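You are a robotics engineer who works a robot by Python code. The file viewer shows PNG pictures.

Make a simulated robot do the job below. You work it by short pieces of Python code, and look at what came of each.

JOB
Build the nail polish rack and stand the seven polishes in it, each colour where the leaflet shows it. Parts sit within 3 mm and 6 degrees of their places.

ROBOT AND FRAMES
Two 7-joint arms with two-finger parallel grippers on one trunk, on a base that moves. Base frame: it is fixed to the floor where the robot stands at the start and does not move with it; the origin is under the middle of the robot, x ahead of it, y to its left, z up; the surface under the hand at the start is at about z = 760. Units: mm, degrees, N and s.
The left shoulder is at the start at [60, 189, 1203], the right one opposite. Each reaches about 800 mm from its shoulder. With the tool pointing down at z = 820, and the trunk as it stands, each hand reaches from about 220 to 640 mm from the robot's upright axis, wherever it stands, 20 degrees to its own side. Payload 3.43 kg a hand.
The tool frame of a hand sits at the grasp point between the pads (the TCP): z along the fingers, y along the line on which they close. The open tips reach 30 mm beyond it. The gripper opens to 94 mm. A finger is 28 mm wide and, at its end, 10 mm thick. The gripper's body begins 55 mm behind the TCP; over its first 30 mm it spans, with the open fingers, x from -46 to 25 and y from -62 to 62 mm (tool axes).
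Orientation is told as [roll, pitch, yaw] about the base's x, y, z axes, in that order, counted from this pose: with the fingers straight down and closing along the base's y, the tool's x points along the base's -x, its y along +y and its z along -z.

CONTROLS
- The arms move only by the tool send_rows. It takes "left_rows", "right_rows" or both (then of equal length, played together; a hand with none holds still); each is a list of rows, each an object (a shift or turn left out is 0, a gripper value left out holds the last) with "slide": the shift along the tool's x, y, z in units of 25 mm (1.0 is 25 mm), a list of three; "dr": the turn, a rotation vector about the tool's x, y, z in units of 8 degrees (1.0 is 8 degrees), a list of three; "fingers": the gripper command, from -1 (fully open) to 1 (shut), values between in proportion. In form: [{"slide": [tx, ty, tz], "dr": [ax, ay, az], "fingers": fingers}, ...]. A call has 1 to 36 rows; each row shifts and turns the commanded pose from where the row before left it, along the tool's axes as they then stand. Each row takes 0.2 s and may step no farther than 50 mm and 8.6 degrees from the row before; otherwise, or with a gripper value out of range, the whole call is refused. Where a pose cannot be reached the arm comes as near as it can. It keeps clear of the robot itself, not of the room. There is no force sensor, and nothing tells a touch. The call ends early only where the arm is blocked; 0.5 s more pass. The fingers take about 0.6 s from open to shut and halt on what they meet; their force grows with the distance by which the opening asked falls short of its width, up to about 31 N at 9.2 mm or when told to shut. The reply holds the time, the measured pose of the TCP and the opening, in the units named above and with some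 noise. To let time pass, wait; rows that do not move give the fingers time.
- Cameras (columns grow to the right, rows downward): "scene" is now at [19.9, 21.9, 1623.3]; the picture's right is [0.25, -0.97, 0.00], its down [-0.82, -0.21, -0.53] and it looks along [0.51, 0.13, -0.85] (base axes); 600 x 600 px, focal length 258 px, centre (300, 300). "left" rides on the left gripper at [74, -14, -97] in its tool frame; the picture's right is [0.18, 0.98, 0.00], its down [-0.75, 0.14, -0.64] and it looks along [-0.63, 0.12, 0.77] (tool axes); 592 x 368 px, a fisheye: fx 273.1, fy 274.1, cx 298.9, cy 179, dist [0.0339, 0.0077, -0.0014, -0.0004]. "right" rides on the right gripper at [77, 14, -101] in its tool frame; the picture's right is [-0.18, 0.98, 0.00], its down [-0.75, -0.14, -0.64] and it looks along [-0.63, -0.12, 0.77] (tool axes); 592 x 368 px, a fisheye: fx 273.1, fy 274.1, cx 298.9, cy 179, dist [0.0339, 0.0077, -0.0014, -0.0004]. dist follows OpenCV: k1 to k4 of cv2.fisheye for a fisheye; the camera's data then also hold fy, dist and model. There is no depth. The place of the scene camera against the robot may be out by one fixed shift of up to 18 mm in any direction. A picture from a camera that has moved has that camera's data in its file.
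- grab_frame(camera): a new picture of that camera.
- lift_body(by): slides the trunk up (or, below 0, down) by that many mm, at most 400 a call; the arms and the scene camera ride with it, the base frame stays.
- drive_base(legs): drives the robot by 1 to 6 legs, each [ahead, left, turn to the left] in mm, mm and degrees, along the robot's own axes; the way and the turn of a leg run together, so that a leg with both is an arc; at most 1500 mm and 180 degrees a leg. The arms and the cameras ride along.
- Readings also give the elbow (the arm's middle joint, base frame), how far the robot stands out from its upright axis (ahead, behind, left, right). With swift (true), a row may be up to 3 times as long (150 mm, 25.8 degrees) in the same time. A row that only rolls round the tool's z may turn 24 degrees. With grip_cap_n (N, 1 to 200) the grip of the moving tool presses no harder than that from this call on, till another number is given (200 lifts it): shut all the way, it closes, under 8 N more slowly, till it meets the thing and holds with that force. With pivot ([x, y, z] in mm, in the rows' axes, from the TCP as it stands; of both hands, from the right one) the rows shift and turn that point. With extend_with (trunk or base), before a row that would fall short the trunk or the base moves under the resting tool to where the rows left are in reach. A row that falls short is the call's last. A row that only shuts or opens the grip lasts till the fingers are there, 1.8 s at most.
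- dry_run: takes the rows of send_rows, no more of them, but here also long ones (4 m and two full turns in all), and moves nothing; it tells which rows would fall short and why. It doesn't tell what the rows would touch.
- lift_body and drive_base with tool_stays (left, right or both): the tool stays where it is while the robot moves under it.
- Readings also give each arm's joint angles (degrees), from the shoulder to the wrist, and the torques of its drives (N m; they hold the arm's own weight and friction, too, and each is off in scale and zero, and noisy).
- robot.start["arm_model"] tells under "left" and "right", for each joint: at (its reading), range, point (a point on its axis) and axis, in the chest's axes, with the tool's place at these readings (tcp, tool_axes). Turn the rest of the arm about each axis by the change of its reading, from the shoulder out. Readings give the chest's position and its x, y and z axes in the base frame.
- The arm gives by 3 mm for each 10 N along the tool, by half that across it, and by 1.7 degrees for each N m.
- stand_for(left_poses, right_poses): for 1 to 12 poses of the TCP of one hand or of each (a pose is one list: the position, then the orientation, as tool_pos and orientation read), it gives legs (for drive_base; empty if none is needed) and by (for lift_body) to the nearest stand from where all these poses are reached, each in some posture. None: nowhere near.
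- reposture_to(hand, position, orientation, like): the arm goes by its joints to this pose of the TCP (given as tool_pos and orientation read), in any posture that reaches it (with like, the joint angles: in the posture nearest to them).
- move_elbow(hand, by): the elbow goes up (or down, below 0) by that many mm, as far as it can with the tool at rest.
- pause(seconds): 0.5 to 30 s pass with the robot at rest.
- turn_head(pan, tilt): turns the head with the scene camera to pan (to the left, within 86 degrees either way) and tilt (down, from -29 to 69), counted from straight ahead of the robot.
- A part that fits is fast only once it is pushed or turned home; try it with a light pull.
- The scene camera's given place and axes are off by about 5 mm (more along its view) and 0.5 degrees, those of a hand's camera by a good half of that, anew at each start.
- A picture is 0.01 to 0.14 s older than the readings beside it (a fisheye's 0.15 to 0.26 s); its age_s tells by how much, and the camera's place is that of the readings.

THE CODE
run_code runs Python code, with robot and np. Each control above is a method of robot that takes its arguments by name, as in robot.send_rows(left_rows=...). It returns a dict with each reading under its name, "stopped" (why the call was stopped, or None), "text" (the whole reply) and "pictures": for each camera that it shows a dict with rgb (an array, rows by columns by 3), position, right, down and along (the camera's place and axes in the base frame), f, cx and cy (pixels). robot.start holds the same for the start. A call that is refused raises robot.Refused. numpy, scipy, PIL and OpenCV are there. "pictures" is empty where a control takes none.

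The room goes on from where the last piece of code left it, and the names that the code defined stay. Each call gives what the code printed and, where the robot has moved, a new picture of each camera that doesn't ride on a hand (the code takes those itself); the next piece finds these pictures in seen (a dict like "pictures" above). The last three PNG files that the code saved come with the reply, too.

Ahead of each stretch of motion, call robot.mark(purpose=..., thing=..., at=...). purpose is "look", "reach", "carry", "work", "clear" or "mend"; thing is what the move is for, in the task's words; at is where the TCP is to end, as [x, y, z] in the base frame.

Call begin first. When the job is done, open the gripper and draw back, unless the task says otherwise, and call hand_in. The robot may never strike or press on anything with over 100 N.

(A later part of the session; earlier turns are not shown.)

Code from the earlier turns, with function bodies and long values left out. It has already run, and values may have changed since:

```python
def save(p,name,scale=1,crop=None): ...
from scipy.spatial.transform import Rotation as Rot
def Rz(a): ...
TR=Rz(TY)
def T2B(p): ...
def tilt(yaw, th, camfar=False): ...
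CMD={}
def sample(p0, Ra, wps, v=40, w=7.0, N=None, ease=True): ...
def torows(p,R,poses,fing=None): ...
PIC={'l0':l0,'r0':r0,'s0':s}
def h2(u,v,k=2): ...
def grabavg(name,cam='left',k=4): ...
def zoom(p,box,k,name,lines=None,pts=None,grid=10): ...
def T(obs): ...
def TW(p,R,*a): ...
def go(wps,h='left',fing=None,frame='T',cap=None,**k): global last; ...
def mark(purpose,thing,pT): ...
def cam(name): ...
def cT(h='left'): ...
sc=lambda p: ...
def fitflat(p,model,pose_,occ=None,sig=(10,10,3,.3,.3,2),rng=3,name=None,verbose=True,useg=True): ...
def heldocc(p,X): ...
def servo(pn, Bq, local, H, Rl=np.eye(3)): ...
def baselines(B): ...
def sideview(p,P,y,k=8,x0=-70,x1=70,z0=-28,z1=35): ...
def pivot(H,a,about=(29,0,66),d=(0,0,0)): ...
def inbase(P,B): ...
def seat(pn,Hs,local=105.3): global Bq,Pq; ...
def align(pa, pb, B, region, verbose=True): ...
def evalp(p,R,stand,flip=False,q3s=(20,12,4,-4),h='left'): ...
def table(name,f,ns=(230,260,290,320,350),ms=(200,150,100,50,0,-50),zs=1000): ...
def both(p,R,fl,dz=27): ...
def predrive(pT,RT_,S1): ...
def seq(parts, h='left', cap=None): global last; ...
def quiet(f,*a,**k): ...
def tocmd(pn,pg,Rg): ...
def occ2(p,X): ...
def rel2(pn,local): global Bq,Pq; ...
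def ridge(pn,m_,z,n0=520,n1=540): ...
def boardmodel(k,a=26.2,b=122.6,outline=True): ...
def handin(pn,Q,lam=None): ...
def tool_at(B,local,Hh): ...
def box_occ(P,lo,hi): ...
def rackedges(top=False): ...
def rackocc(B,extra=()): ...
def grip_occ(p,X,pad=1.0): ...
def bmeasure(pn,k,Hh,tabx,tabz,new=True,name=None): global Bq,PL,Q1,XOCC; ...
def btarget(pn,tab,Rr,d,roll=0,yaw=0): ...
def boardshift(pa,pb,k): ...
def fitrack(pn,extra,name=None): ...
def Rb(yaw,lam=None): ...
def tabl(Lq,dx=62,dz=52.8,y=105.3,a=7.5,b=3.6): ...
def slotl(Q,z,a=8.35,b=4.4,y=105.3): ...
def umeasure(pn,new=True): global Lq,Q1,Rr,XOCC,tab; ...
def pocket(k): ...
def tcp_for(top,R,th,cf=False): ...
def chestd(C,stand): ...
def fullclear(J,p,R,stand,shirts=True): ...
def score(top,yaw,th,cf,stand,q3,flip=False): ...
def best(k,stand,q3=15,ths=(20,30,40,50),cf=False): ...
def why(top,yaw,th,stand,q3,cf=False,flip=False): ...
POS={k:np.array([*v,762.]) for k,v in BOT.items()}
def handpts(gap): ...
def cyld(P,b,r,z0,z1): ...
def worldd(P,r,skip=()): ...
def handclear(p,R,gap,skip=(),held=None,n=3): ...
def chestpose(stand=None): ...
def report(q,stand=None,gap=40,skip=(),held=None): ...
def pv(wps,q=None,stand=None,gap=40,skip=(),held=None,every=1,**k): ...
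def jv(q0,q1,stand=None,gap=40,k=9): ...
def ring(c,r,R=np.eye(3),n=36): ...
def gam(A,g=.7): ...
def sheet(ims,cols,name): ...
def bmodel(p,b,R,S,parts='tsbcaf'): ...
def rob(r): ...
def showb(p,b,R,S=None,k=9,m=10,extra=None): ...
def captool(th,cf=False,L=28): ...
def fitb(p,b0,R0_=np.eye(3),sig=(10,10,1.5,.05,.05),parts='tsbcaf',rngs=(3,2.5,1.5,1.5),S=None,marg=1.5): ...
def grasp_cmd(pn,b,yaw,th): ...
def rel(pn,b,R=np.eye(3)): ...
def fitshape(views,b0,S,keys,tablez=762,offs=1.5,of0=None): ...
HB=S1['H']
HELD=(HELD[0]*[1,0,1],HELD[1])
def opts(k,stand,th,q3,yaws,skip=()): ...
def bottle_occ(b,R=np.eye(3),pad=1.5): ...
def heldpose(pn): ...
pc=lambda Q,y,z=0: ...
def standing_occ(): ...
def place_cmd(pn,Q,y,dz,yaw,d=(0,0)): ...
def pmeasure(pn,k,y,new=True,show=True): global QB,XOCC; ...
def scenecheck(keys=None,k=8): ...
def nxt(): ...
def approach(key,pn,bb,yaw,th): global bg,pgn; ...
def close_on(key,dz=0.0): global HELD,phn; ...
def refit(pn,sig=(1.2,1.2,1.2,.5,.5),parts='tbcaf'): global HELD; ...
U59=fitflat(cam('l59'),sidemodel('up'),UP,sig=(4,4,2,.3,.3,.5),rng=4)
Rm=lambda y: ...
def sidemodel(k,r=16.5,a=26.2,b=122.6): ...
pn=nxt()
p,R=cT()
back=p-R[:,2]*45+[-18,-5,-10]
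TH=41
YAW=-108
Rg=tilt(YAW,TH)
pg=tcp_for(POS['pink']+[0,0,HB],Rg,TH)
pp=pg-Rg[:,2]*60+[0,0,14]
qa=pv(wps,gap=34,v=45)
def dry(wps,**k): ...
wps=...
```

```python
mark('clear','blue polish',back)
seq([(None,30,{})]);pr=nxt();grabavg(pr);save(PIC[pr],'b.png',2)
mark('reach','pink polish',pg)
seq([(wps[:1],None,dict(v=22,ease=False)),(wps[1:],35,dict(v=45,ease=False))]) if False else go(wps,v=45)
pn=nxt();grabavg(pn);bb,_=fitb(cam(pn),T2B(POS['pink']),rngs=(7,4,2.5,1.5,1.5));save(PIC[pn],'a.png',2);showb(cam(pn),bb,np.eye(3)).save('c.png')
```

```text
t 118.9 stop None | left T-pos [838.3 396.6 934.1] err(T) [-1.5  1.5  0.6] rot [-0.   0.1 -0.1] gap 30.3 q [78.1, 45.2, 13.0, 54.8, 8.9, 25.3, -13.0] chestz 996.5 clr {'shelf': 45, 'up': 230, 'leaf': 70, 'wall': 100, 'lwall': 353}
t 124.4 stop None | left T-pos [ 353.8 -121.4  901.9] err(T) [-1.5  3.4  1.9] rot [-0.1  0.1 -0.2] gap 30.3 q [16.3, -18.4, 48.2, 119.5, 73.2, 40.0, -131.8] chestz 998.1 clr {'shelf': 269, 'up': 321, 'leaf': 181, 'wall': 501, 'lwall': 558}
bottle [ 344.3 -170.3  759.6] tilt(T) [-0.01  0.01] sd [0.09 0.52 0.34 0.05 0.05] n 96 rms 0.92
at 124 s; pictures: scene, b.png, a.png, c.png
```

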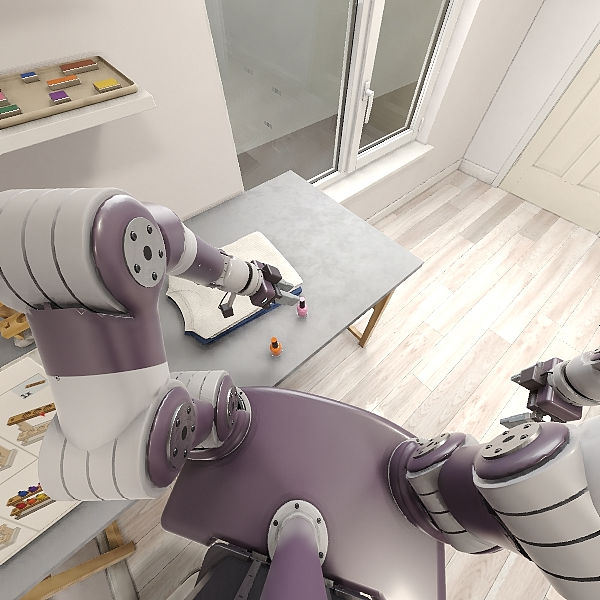

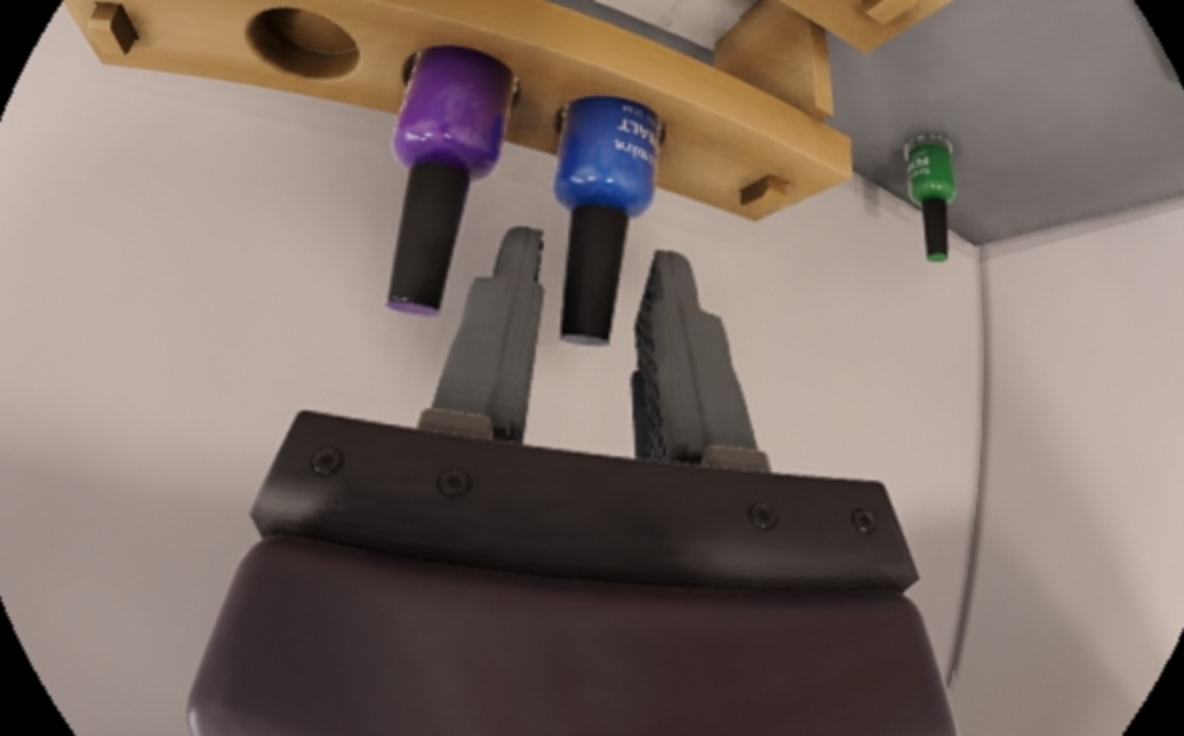

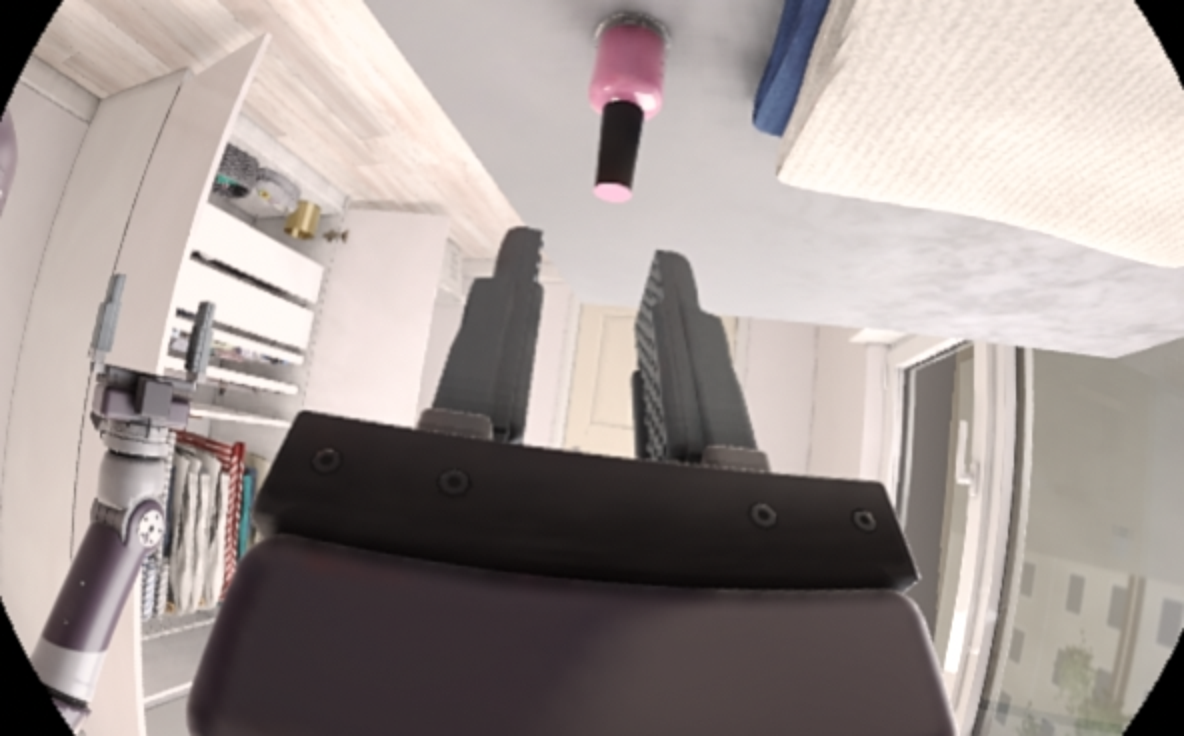

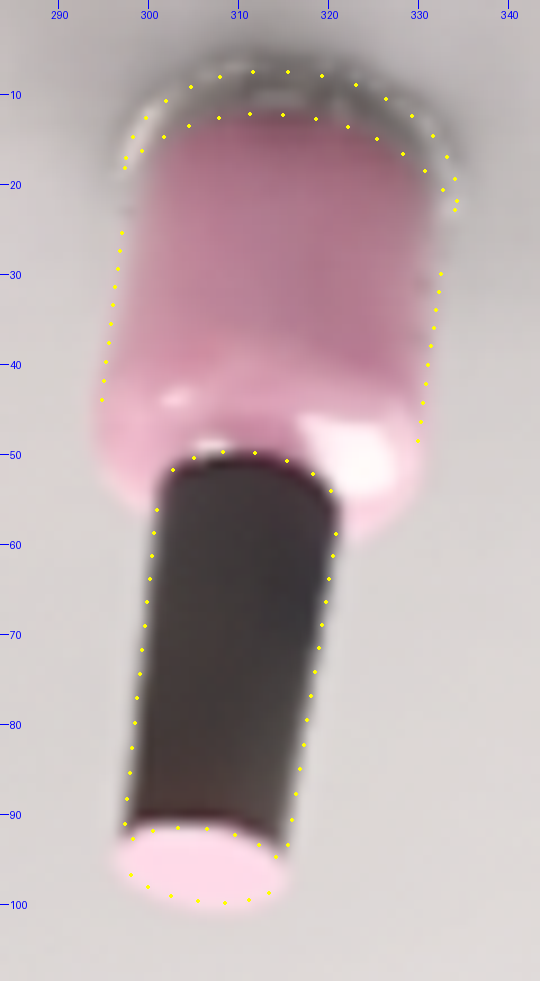

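```python
S_=sc(seen['scene']);A=cam(pn)
zoom(S_,(270,255,320,305),16,'a.png');zoom(A,(360,40,440,110),12,'b.png')
print(T([(A,*h2(779,180,2)),(S_,302.5,281.5)]))
```

```text
(array([ 411.4, -235.1,  788.4]), [1.4, 1.4])
at 124 s; pictures: a.png, b.png
```

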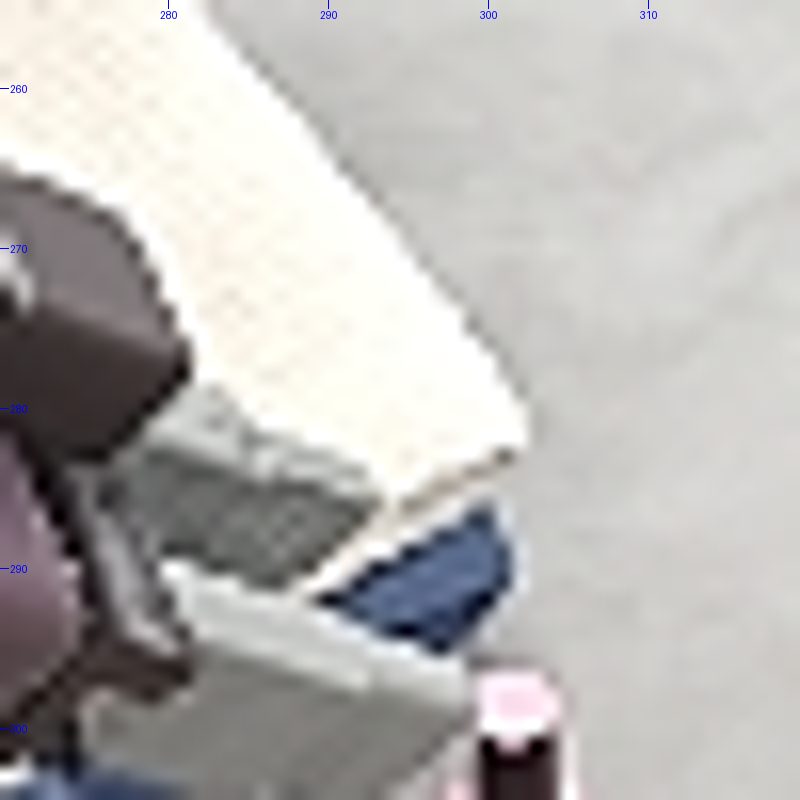

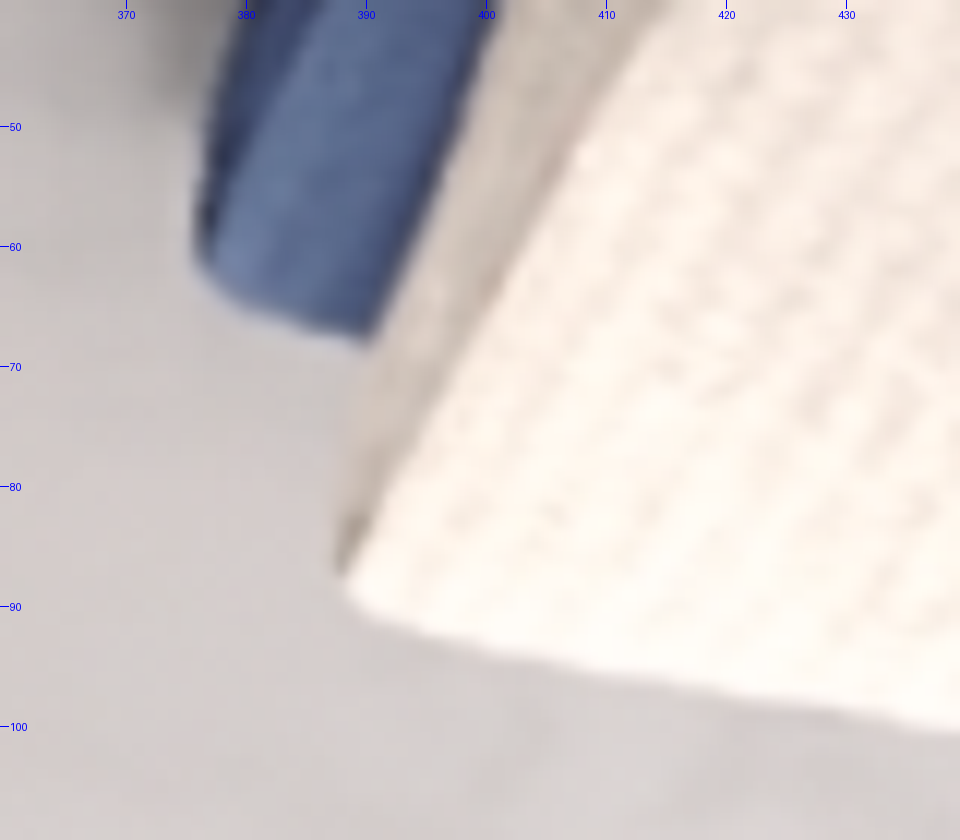

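```python
approach('pink',pn,bb+T2B([0.6,2.5,0]),YAW,TH)
```

```text
0 [ 355. -130.  887.] q[  15  -17   51  117   77   39 -134] shelf 270 leaf 181 chest 103 {'shirt': 48, 'orange': 82, 'table': 96} 
4 [ 350. -159.  837.] q[   9  -11   62  107   90   35 -144] shelf 279 leaf 181 chest 116 {'shirt': 16, 'table': 45, 'orange': 52} 
t 125.8 stop None | left T-pos [ 349.8 -157.9  838.4] err(T) [-0.2  1.3  1.1] rot [-0.2  0.  -0.1] gap 30.3 q [8.6, -4.0, 52.4, 113.8, 97.0, 35.4, -152.7] chestz 1002.3 clr {'shelf': 271, 'up': 305, 'leaf': 182, 'wall': 507, 'lwall': 581}
bottle [ 343.9 -169.6  759.9] tilt(T) [-0.    0.01] sd [0.06 0.25 0.11 0.05 0.05] n 96 rms 0.92
l70 (array([-5.81242576, -0.68389972,  8.92296247]), array([ 0.65506324, -0.00396985,  0.75556363]))
at 126 s; pictures: scene, a.png, c.png
```

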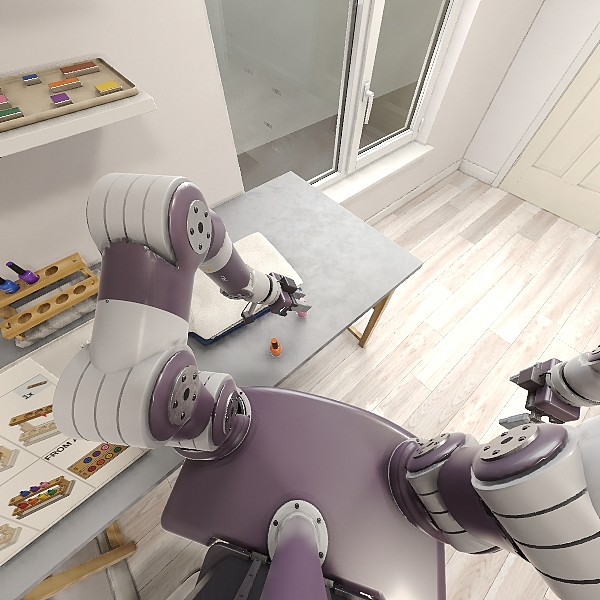

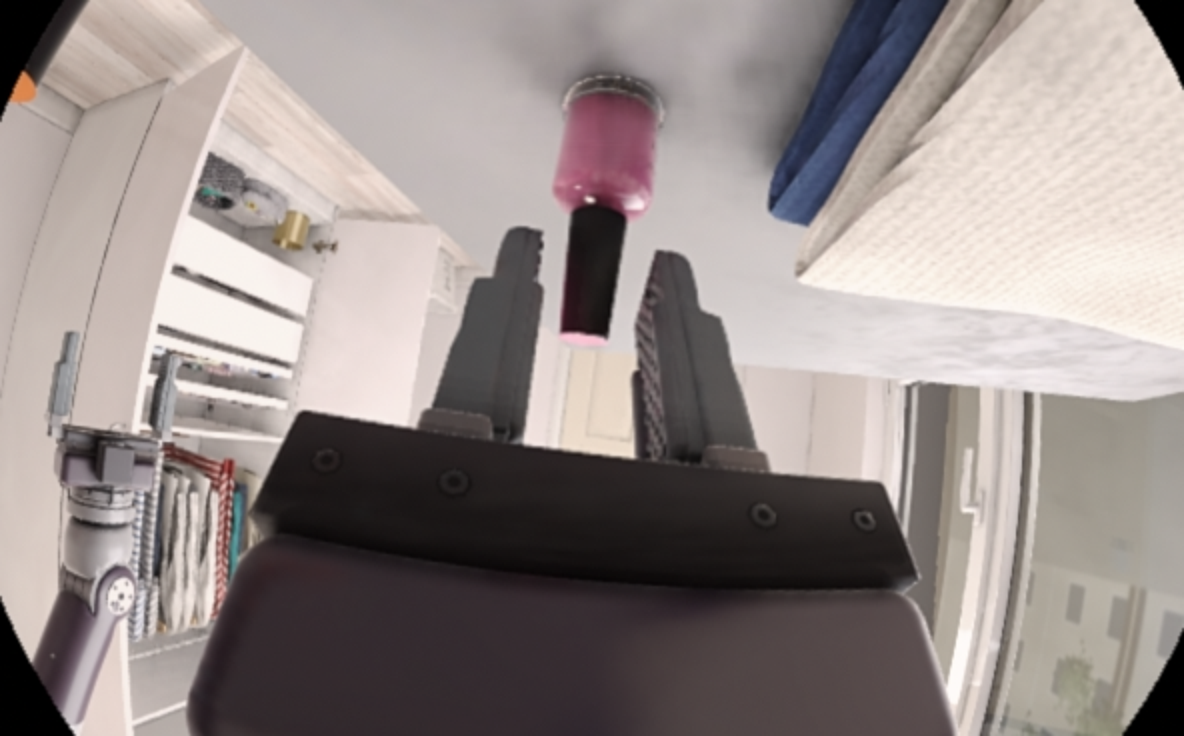

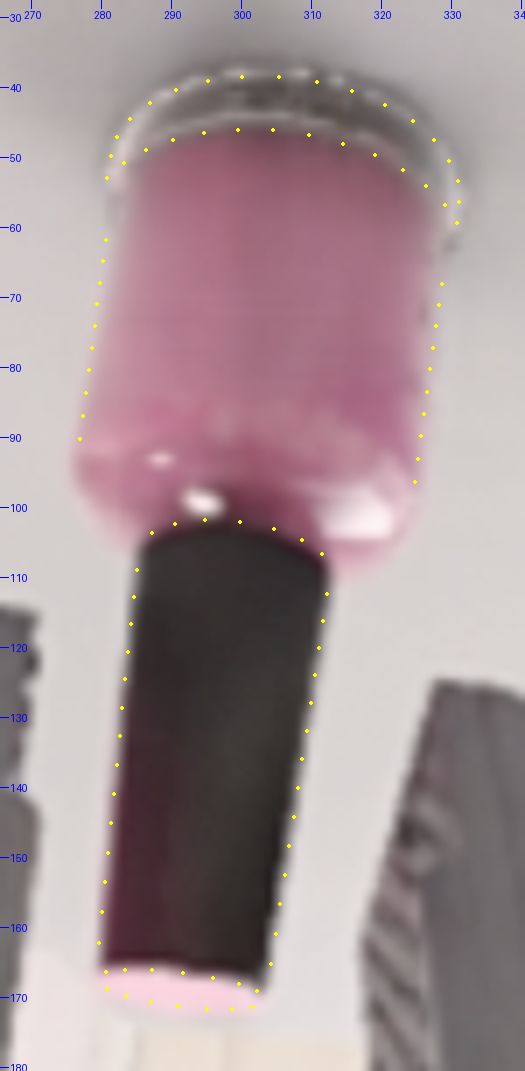

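```python
close_on('pink')
hv=place_cmd('l59',U59,-46,7,10);p,R=cT();print(hv[0])
Rm=lambda y:Rz(y-10)@hv[1]
wps=[(p+[8,4,45],R,22),(np.array([480,-135,920.]),Rm(-85)),(np.array([650,-25,945.]),Rm(-50)),(np.array([760,200,965.]),Rm(-8)),(hv[0]+[-28,-10,8],hv[1],35),(hv[0],hv[1],12)]
pv(wps,gap=14,held=HELD,v=45)
```

```text
t 126.4 stop None | left T-pos [ 349.2 -157.4  838.1] err(T) [-0.9  1.8  0.8] rot [-0.1 -0.1 -0.2] gap 14.8 q [8.8, -4.1, 52.6, 113.8, 97.1, 35.5, -152.9] chestz 1002.3 clr {'shelf': 271, 'up': 305, 'leaf': 182, 'wall': 507, 'lwall': 581}
bottle [ 345.1 -166.5  761.2] tilt(T) [ 0.03 -0.17] sd [0.17 0.3  0.22 0.45 0.38] n 58 rms 1.19
foot in tool [43.52 -0.3  65.83] -> [44.18 -0.56 64.12] top [-5.38 -0.23  7.42] axis [ 0.658 -0.004  0.753]
[839.86930421 304.18133836 950.36951808]
0 [ 352. -158.  848.] q[   9   -4   50  115   94   35 -150] shelf 269 leaf 182 chest 121 {'table': 8, 'shirt': 27, 'orange': 58} 
1 [ 356. -156.  870.] q[  10   -5   45  117   88   36 -144] shelf 266 leaf 182 chest 125 {'shirt': 23, 'table': 29, 'orange': 72} 
2 [ 374. -153.  887.] q[  13   -5   40  119   84   36 -139] shelf 256 leaf 182 chest 127 {'shirt': 5, 'table': 47, 'orange': 92} 
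3 [ 411. -146.  899.] q[  18   -4   37  118   83   35 -134] shelf 236 leaf 182 chest 135 {'shirt': 9, 'table': 59, 'orange': 115} 
4 [ 449. -140.  910.] q[  22   -2   34  116   81   34 -129] shelf 216 leaf 182 chest 147 {'shirt': 20, 'table': 70, 'orange': 141} 
5 [ 486. -131.  921.] q[  25    0   32  115   80   33 -124] shelf 194 leaf 182 chest 160 {'shirt': 31, 'table': 81, 'orange': 166} 
6 [ 520. -109.  926.] q[  30    1   30  114   79   32 -121] shelf 178 leaf 182 chest 168 {'shirt': 36, 'table': 86, 'orange': 187} 
7 [553. -87. 931.] q[  34    3   28  112   78   31 -118] shelf 160 leaf 182 chest 179 {'shirt': 41, 'table': 91, 'orange': 210} 
8 [587. -65. 936.] q[  38    5   26  110   77   29 -113] shelf 142 leaf 182 chest 194 {'shirt': 46, 'table': 96, 'orange': 233} 
9 [621. -44. 941.] q[  41    8   24  108   76   27 -108] shelf 124 leaf 182 chest 212 {'shirt': 51, 'table': 101, 'yellow': 208} 
10 [653. -19. 946.] q[  44   11   21  106   73   25 -102] shelf 107 leaf 182 chest 230 {'shirt': 55, 'table': 105, 'yellow': 169} 
11 [671.  18. 949.] q[ 49  12  20 105  73  23 -99] shelf 100 leaf 182 chest 237 {'shirt': 59, 'table': 109, 'yellow': 139} 
12 [690.  56. 952.] q[ 53  13  18 105  71  22 -95] shelf 92 leaf 180 chest 247 {'shirt': 62, 'table': 112, 'yellow': 117} 
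13 [708.  93. 956.] q[ 56  15  16 104  68  20 -90] shelf 83 leaf 170 chest 262 {'shirt': 65, 'yellow': 106, 'table': 115} 
14 [726. 131. 959.] q[ 60  19  12 102  64  18 -83] shelf 73 leaf 163 chest 269 {'shirt': 70, 'rack': 105, 'yellow': 109} 
15 [744. 168. 962.] q[ 63  23   8 101  57  16 -72] shelf 61 leaf 159 chest 273 {'rack': 76, 'shirt': 83, 'table': 122} 
16 [763. 205. 965.] q[ 65  28   3  99  46  15 -59] shelf 50 leaf 158 chest 277 {'rack': 45, 'shirt': 110, 'table': 125} 
17 [779. 235. 963.] q[ 67  33  -1  96  36  14 -45] shelf 42 leaf 157 chest 279 {'rack': 25, 'purple': 100, 'table': 122} 
18 [796. 266. 960.] q[ 69  38  -4  91  22  15 -29] shelf 35 leaf 142 chest 280 {'rack': 13, 'purple': 65, 'blue': 107} 
19 [813. 294. 958.] q[ 70  43  -6  86  10  17 -14] shelf 29 leaf 126 chest 281 {'rack': 11, 'purple': 31, 'blue': 74} 
20 [824. 298. 955.] q[ 70  45  -7  82  10  18 -13] shelf 27 leaf 118 chest 281 {'rack': 8, 'purple': 23, 'blue': 68} 
21 [834. 302. 952.] q[ 70  48  -7  79   9  20 -13] shelf 26 leaf 109 chest 280 {'rack': 5, 'purple': 18, 'blue': 63} 
22 [840. 304. 950.] q[ 70  49  -8  77   9  20 -12] shelf 25 leaf 105 chest 280 {'rack': 3, 'purple': 15, 'blue': 61}
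at 126 s; pictures: scene, c.png
```

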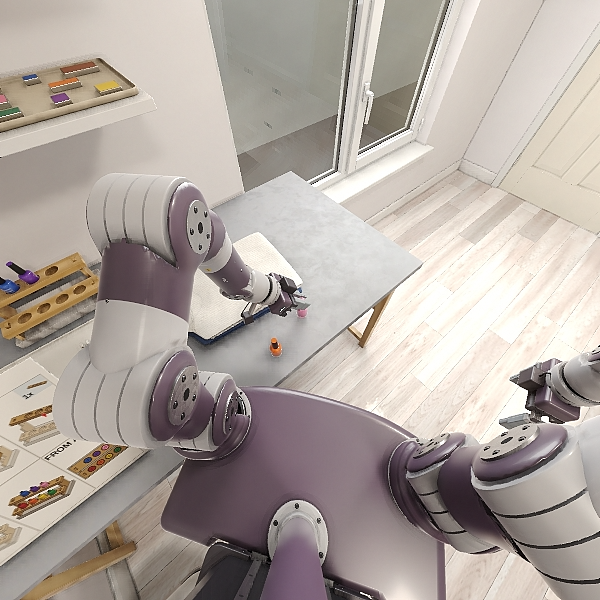

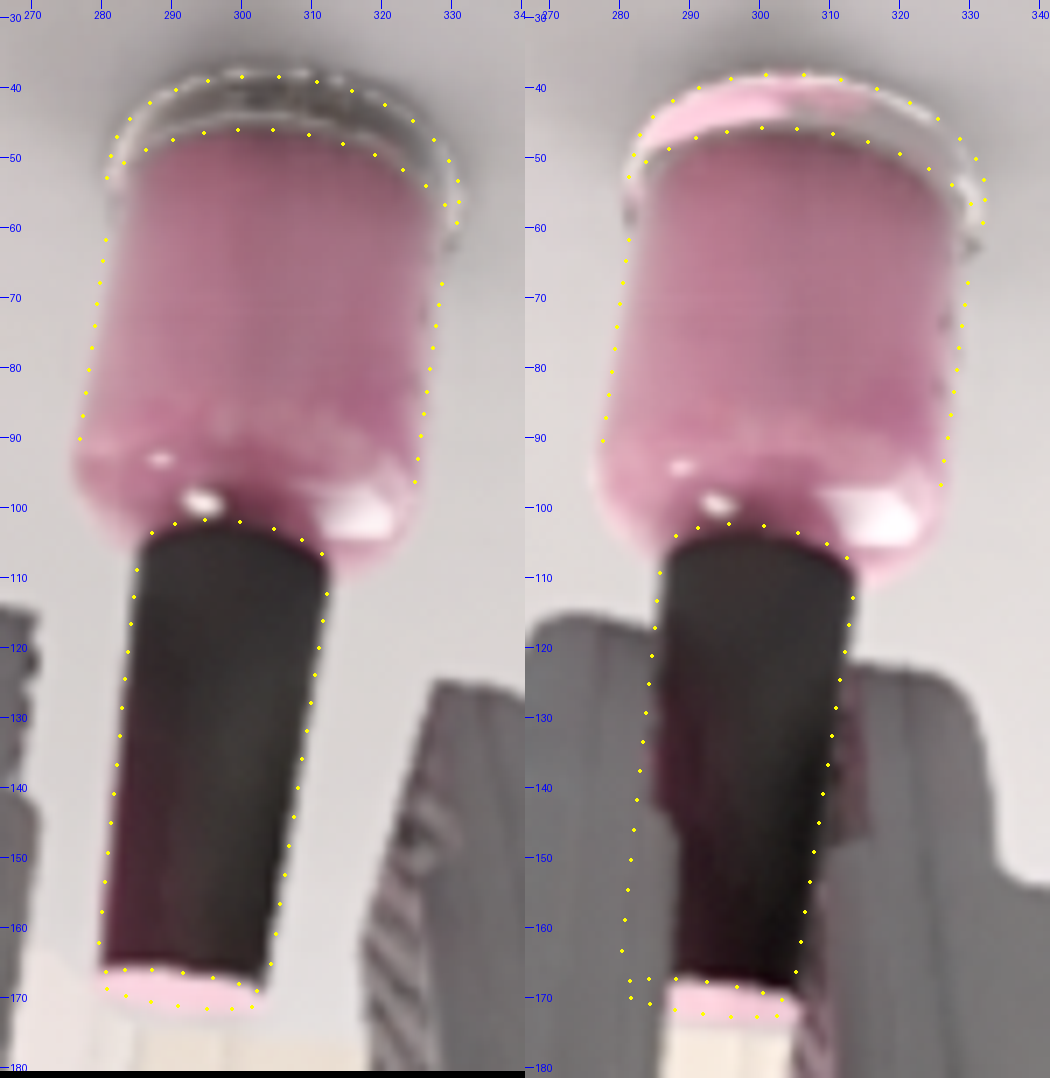

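```python
d=np.array([-39,16,172.]);d/=np.linalg.norm(d);HELD=(HELD[0]+0.6*d,HELD[1])
hv=place_cmd('l59',U59,-46,7,10)
wps=[(p+[8,4,55],R,25),(np.array([480,-135,930.]),Rm(-85)),(np.array([650,-25,948.]),Rm(-50)),(np.array([760,200,965.]),Rm(-8)),(hv[0]+[-28,-10,8],hv[1],35),(hv[0],hv[1],12)]
mark('carry','pink polish',hv[0]+[0,0,-16])
go(wps,v=45);pn=nxt();pmeasure(pn,'up',-46)
```

```text
t 132.3 stop None | left T-pos [837.2 305.1 951.6] err(T) [-2.2  1.1  0.9] rot [-0.2 -0.  -0.2] gap 14.8 q [70.4, 45.8, -3.2, 76.2, 10.0, 20.0, -13.5] chestz 1001.4 clr {'shelf': 25, 'up': 198, 'leaf': 110, 'wall': 104, 'lwall': 437}
flat [846.95 353.48 868.61] [0.27 0.33 0.84] sd [0.13 0.08 0.11 0.06 0.13 0.09] 167 rms 0.84
foot - pocket [-1.3  -0.17  6.94] torq [1.16, -18.24, -13.85, -6.72, 0.08, -0.68, 0.1]
at 132 s; pictures: scene, fit.png, a.png
```

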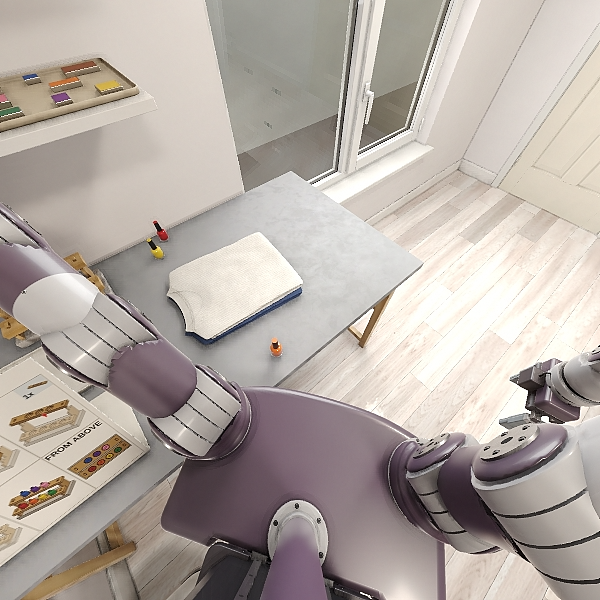

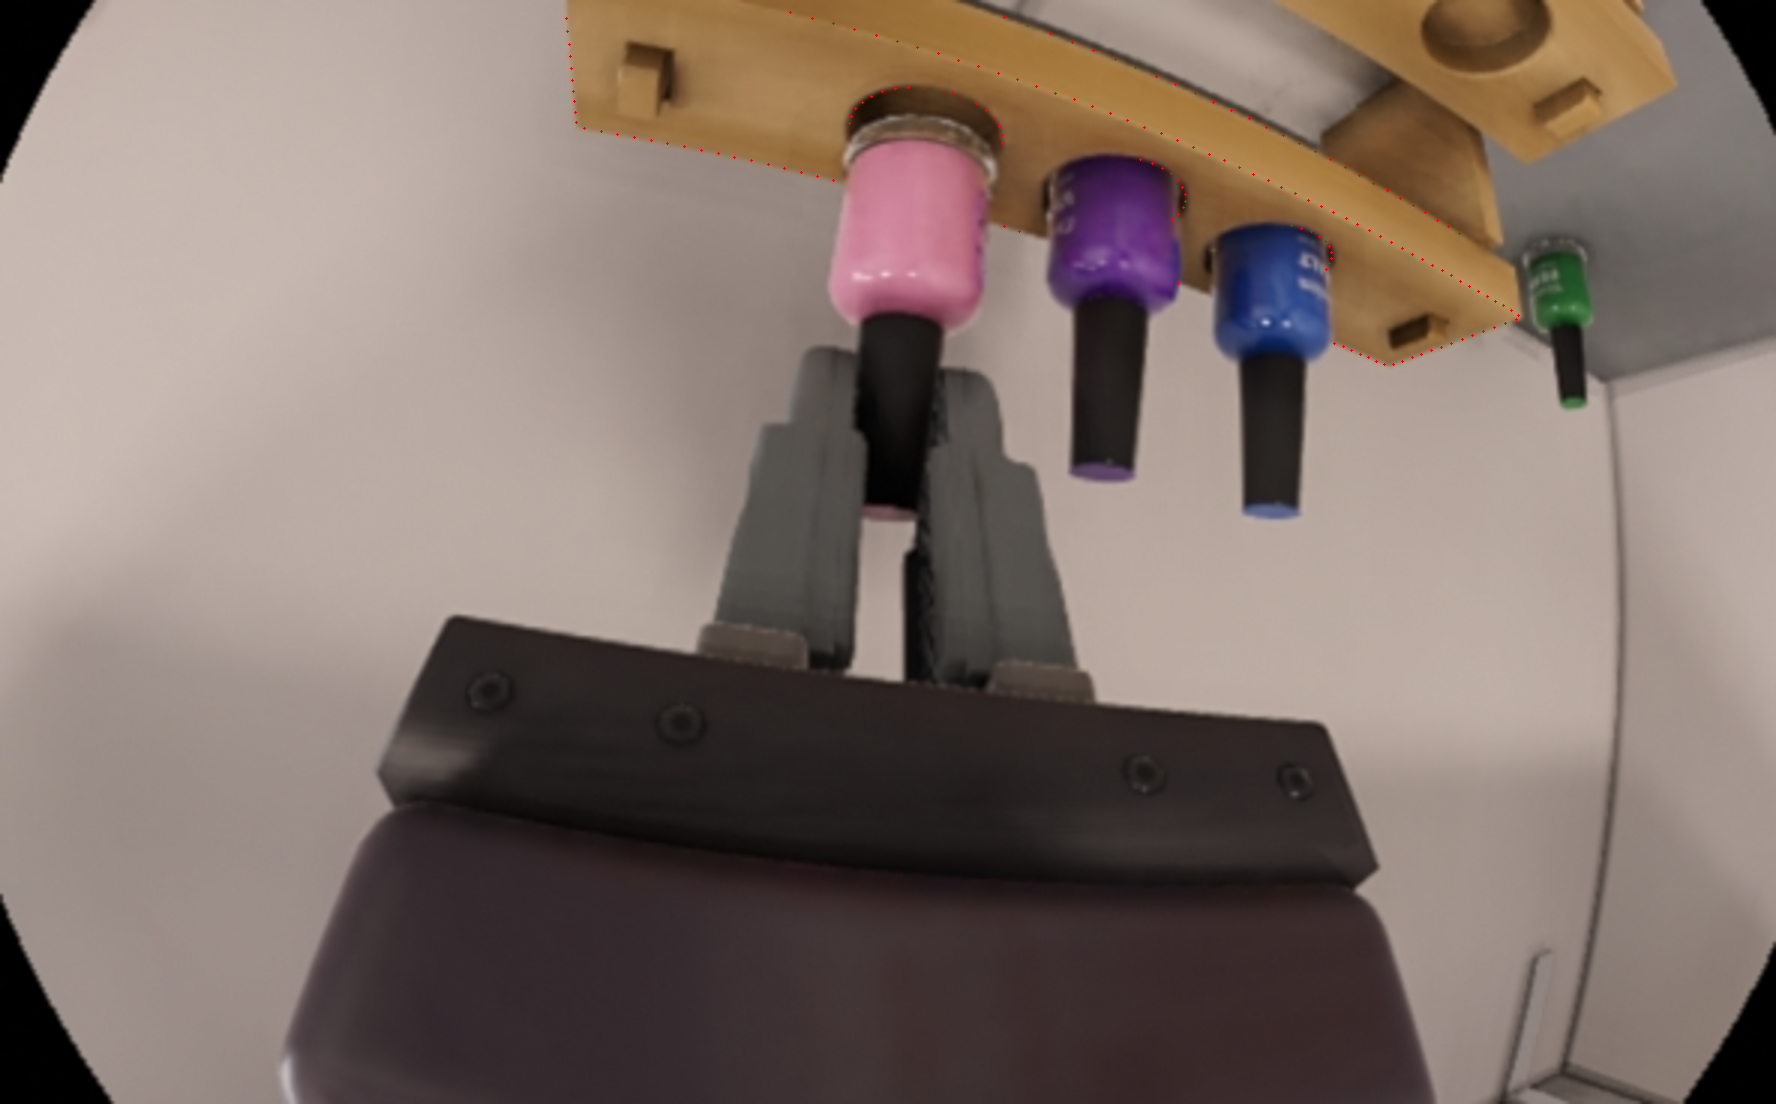

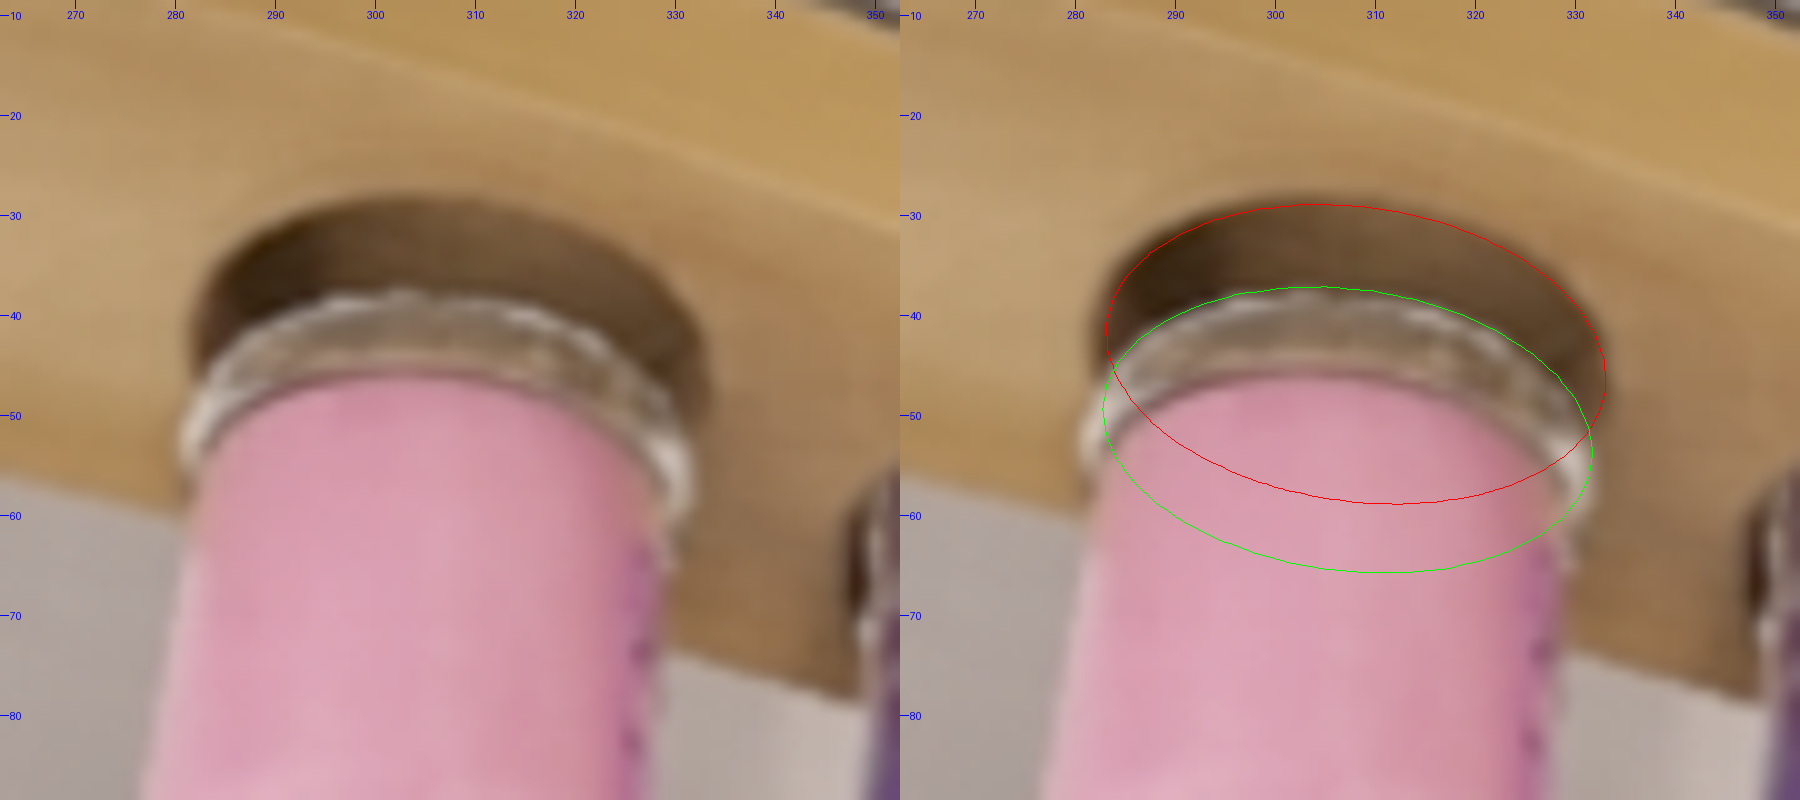

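```python
p,R=cT();dd=np.array([0.8,0.3,0])
go([(p+dd+[0,0,-4],R,2),(p+dd+[0,0,-10.3],R,2.1)],ease=False)
pn=nxt();pmeasure(pn,'up',-46)
```

```text
t 133.8 stop None | left T-pos [838.3 306.5 941.4] err(T) [-1.9  2.2  1. ] rot [-0.2 -0.  -0.2] gap 14.8 q [70.5, 46.6, -2.6, 76.1, 10.8, 18.9, -14.4] chestz 1001.4 clr {'shelf': 31, 'up': 204, 'leaf': 106, 'wall': 103, 'lwall': 436}
flat [847.06 352.52 866.82] [0.09 0.62 0.55] sd [0.13 0.11 0.1  0.07 0.12 0.11] 162 rms 0.72
foot - pocket [-0.18  0.7  -2.63] torq [0.9, -18.04, -13.53, -6.78, 0.01, -0.81, 0.17]
at 134 s; pictures: scene, fit.png, a.png
```

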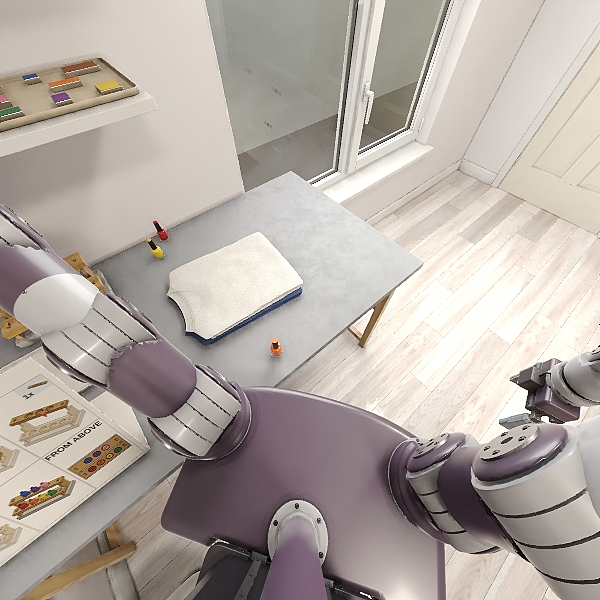

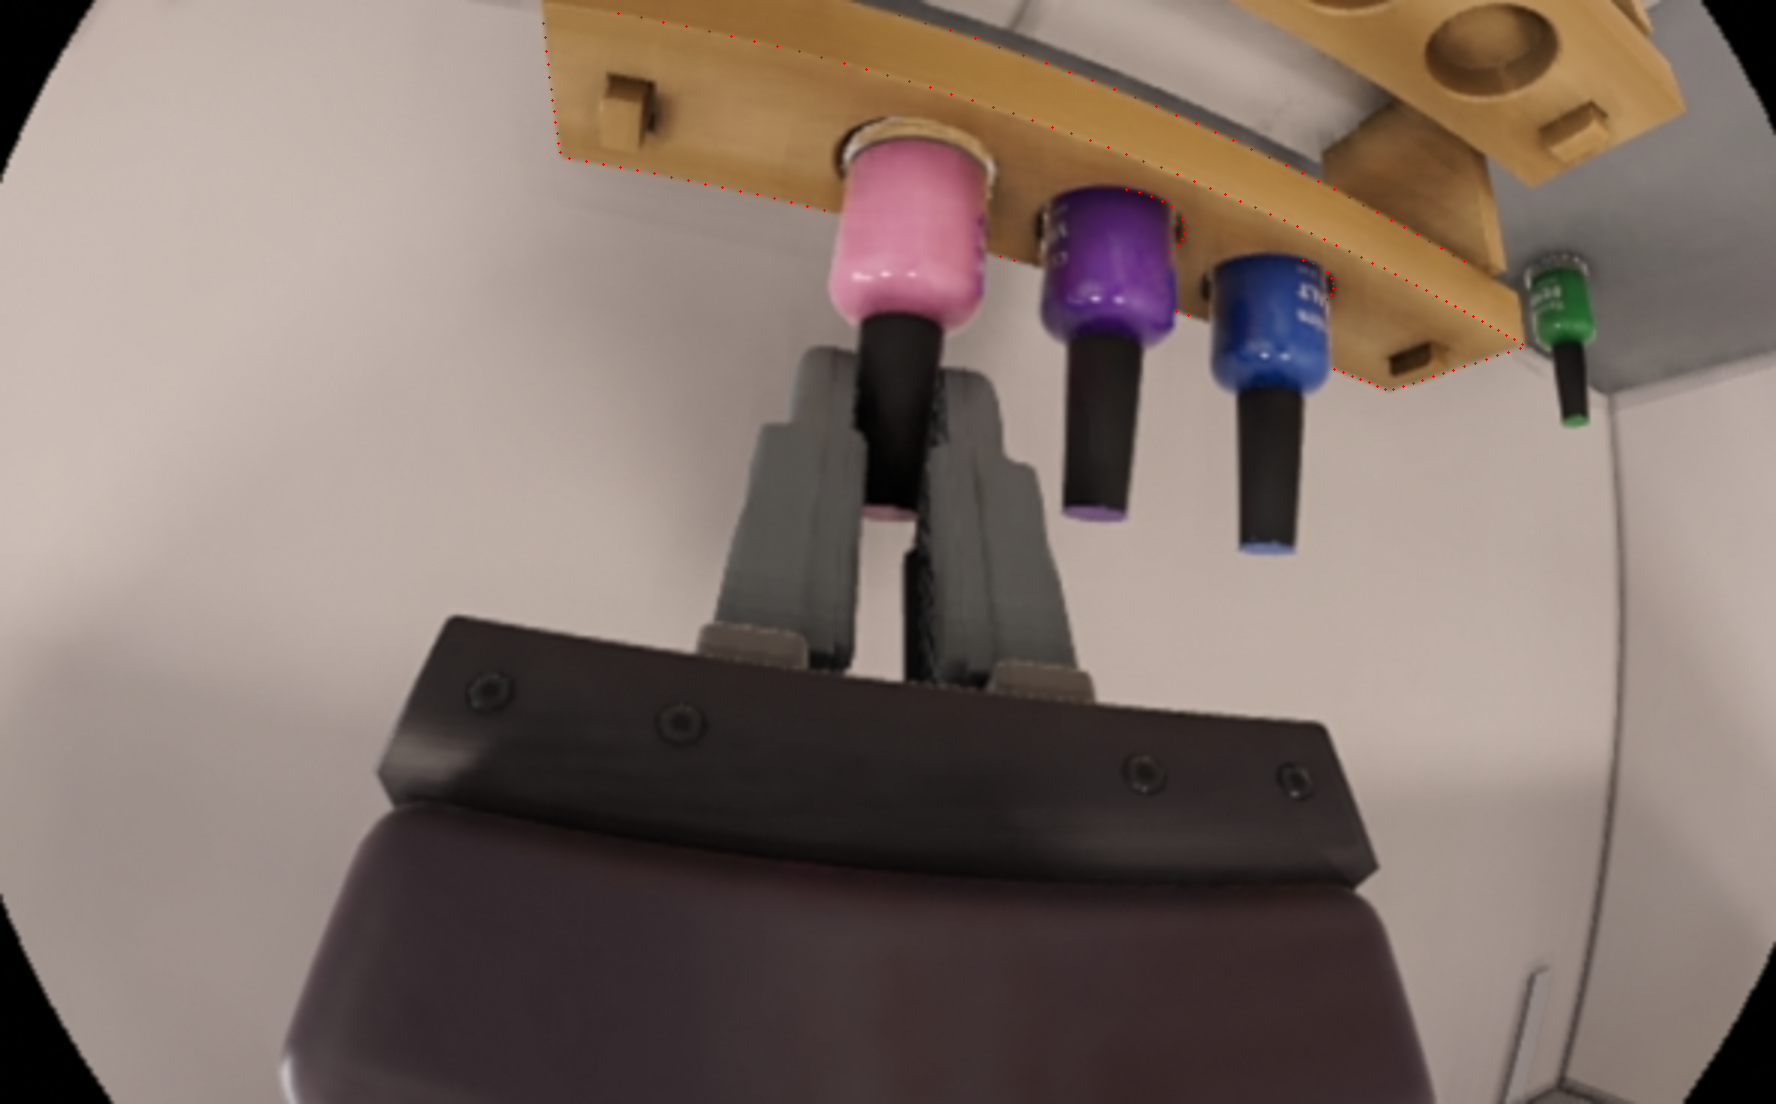

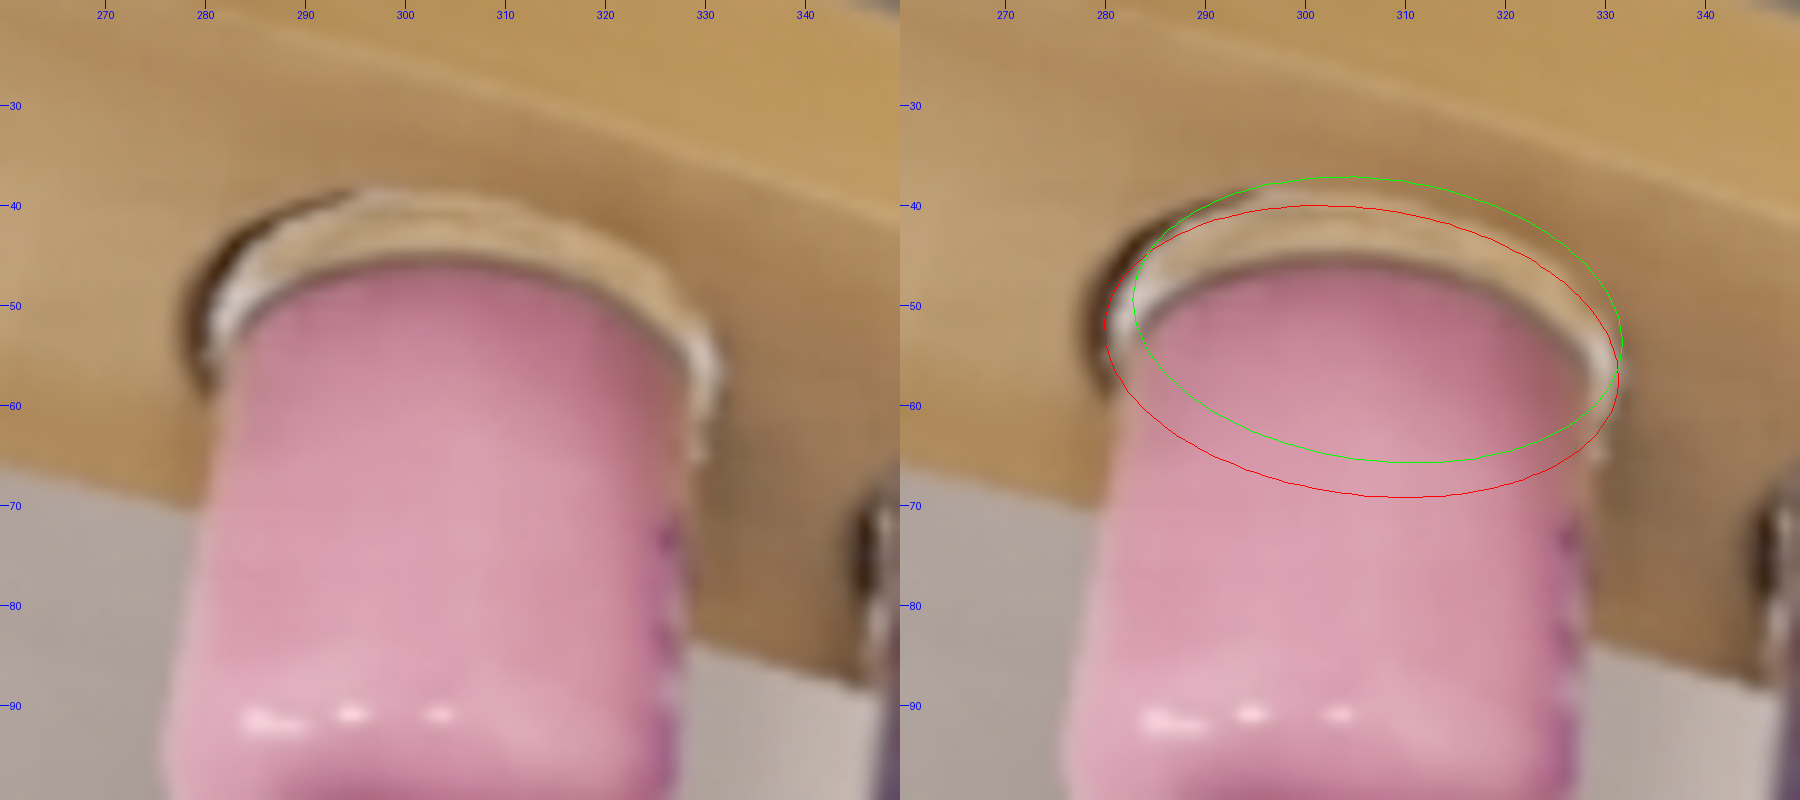

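```python
p,R=cT();go([(p+[0,-0.6,-1.5],R,1.6),(p+[0,-0.6,-8.2],R,2.3)],ease=False)
pn=nxt();pmeasure(pn,'up',-46);POS['pink']=pocket('pink')-[0,0,9.3]
p,R=cT();TH=36;YAW=-6
Rg=tilt(YAW,TH);pg=tcp_for(POS['yellow']+[0,0,HB],Rg,TH);pp=pg-Rg[:,2]*70+[0,0,6];print(pp)
back=p-R[:,2]*40+[-14,-3,-10]
wps=[(back,R,22),(np.array([785,160,935.]),tilt(2,38)),(pp,Rg)]
qa=pv(wps,gap=30,v=45);qb=pv([(pg,Rg)],q=qa,gap=30,skip=('yellow',))
```

```text
t 134.8 stop None | left T-pos [839.1 305.5 935.7] err(T) [-1.1  1.8  3.5] rot [-0.1 -0.1 -0.2] gap 14.8 q [70.4, 47.0, -2.2, 76.2, 10.9, 17.8, -14.5] chestz 1001.5 clr {'shelf': 35, 'up': 207, 'leaf': 105, 'wall': 102, 'lwall': 436}
flat [846.56 353.19 868.17] [0.16 0.5  0.56] sd [0.13 0.1  0.1  0.07 0.11 0.1 ] 168 rms 0.72
foot - pocket [ 0.31  0.03 -9.7 ] torq [0.63, -16.02, -11.32, -5.43, 0.08, -0.45, 0.2]
[780.52527157  56.2000035  904.04065666]
0 [831. 302. 937.] q[ 70  45  -2  78  11  17 -14] shelf 36 leaf 110 chest 277 {'pink': 7, 'purple': 12, 'rack': 38} 
1 [813. 298. 946.] q[ 70  41  -1  83  12  15 -16] shelf 37 leaf 125 chest 279 {'pink': 11, 'purple': 20, 'rack': 47} 
2 [799. 283. 951.] q[ 69  37   0  88  12  14 -16] shelf 39 leaf 138 chest 278 {'pink': 19, 'purple': 41, 'rack': 53} 
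3 [794. 241. 945.] q[ 65  36   1  91   8  13 -10] shelf 41 leaf 148 chest 274 {'pink': 41, 'rack': 49, 'purple': 79} 
4 [789. 199. 940.] q[60 35  1 93  2 12 -3] shelf 43 leaf 157 chest 269 {'rack': 48, 'pink': 76, 'wall': 117} 
5 [785. 158. 934.] q[56 34  1 94 -4 12  4] shelf 46 leaf 164 chest 265 {'rack': 65, 'yellow': 107, 'pink': 114} 
6 [783. 117. 922.] q[51 35  2 94 -8 12  9] shelf 52 leaf 168 chest 260 {'yellow': 74, 'rack': 94, 'shirt': 112} 
7 [781.  76. 910.] q[ 47  37   3  93 -11  12  14] shelf 57 leaf 172 chest 254 {'yellow': 54, 'shirt': 101, 'red': 112} 
8 [781.  56. 904.] q[ 45  38   3  92 -12  12  15] shelf 60 leaf 174 chest 252 {'yellow': 52, 'shirt': 96, 'red': 103} 
0 [791.  55. 888.] q[ 45  41   3  89 -13  11  16] shelf 62 leaf 168 chest 248 {'shirt': 85, 'red': 87, 'table': 96} 
1 [811.  53. 857.] q[ 45  47   3  84 -13  11  16] shelf 68 leaf 157 chest 242 {'shirt': 54, 'red': 60, 'table': 65} 
2 [821.  52. 841.] q[ 45  51   3  81 -13  10  16] shelf 70 leaf 152 chest 239 {'shirt': 38, 'red': 49, 'table': 49}
at 135 s; pictures: scene, fit.png, a.png
```

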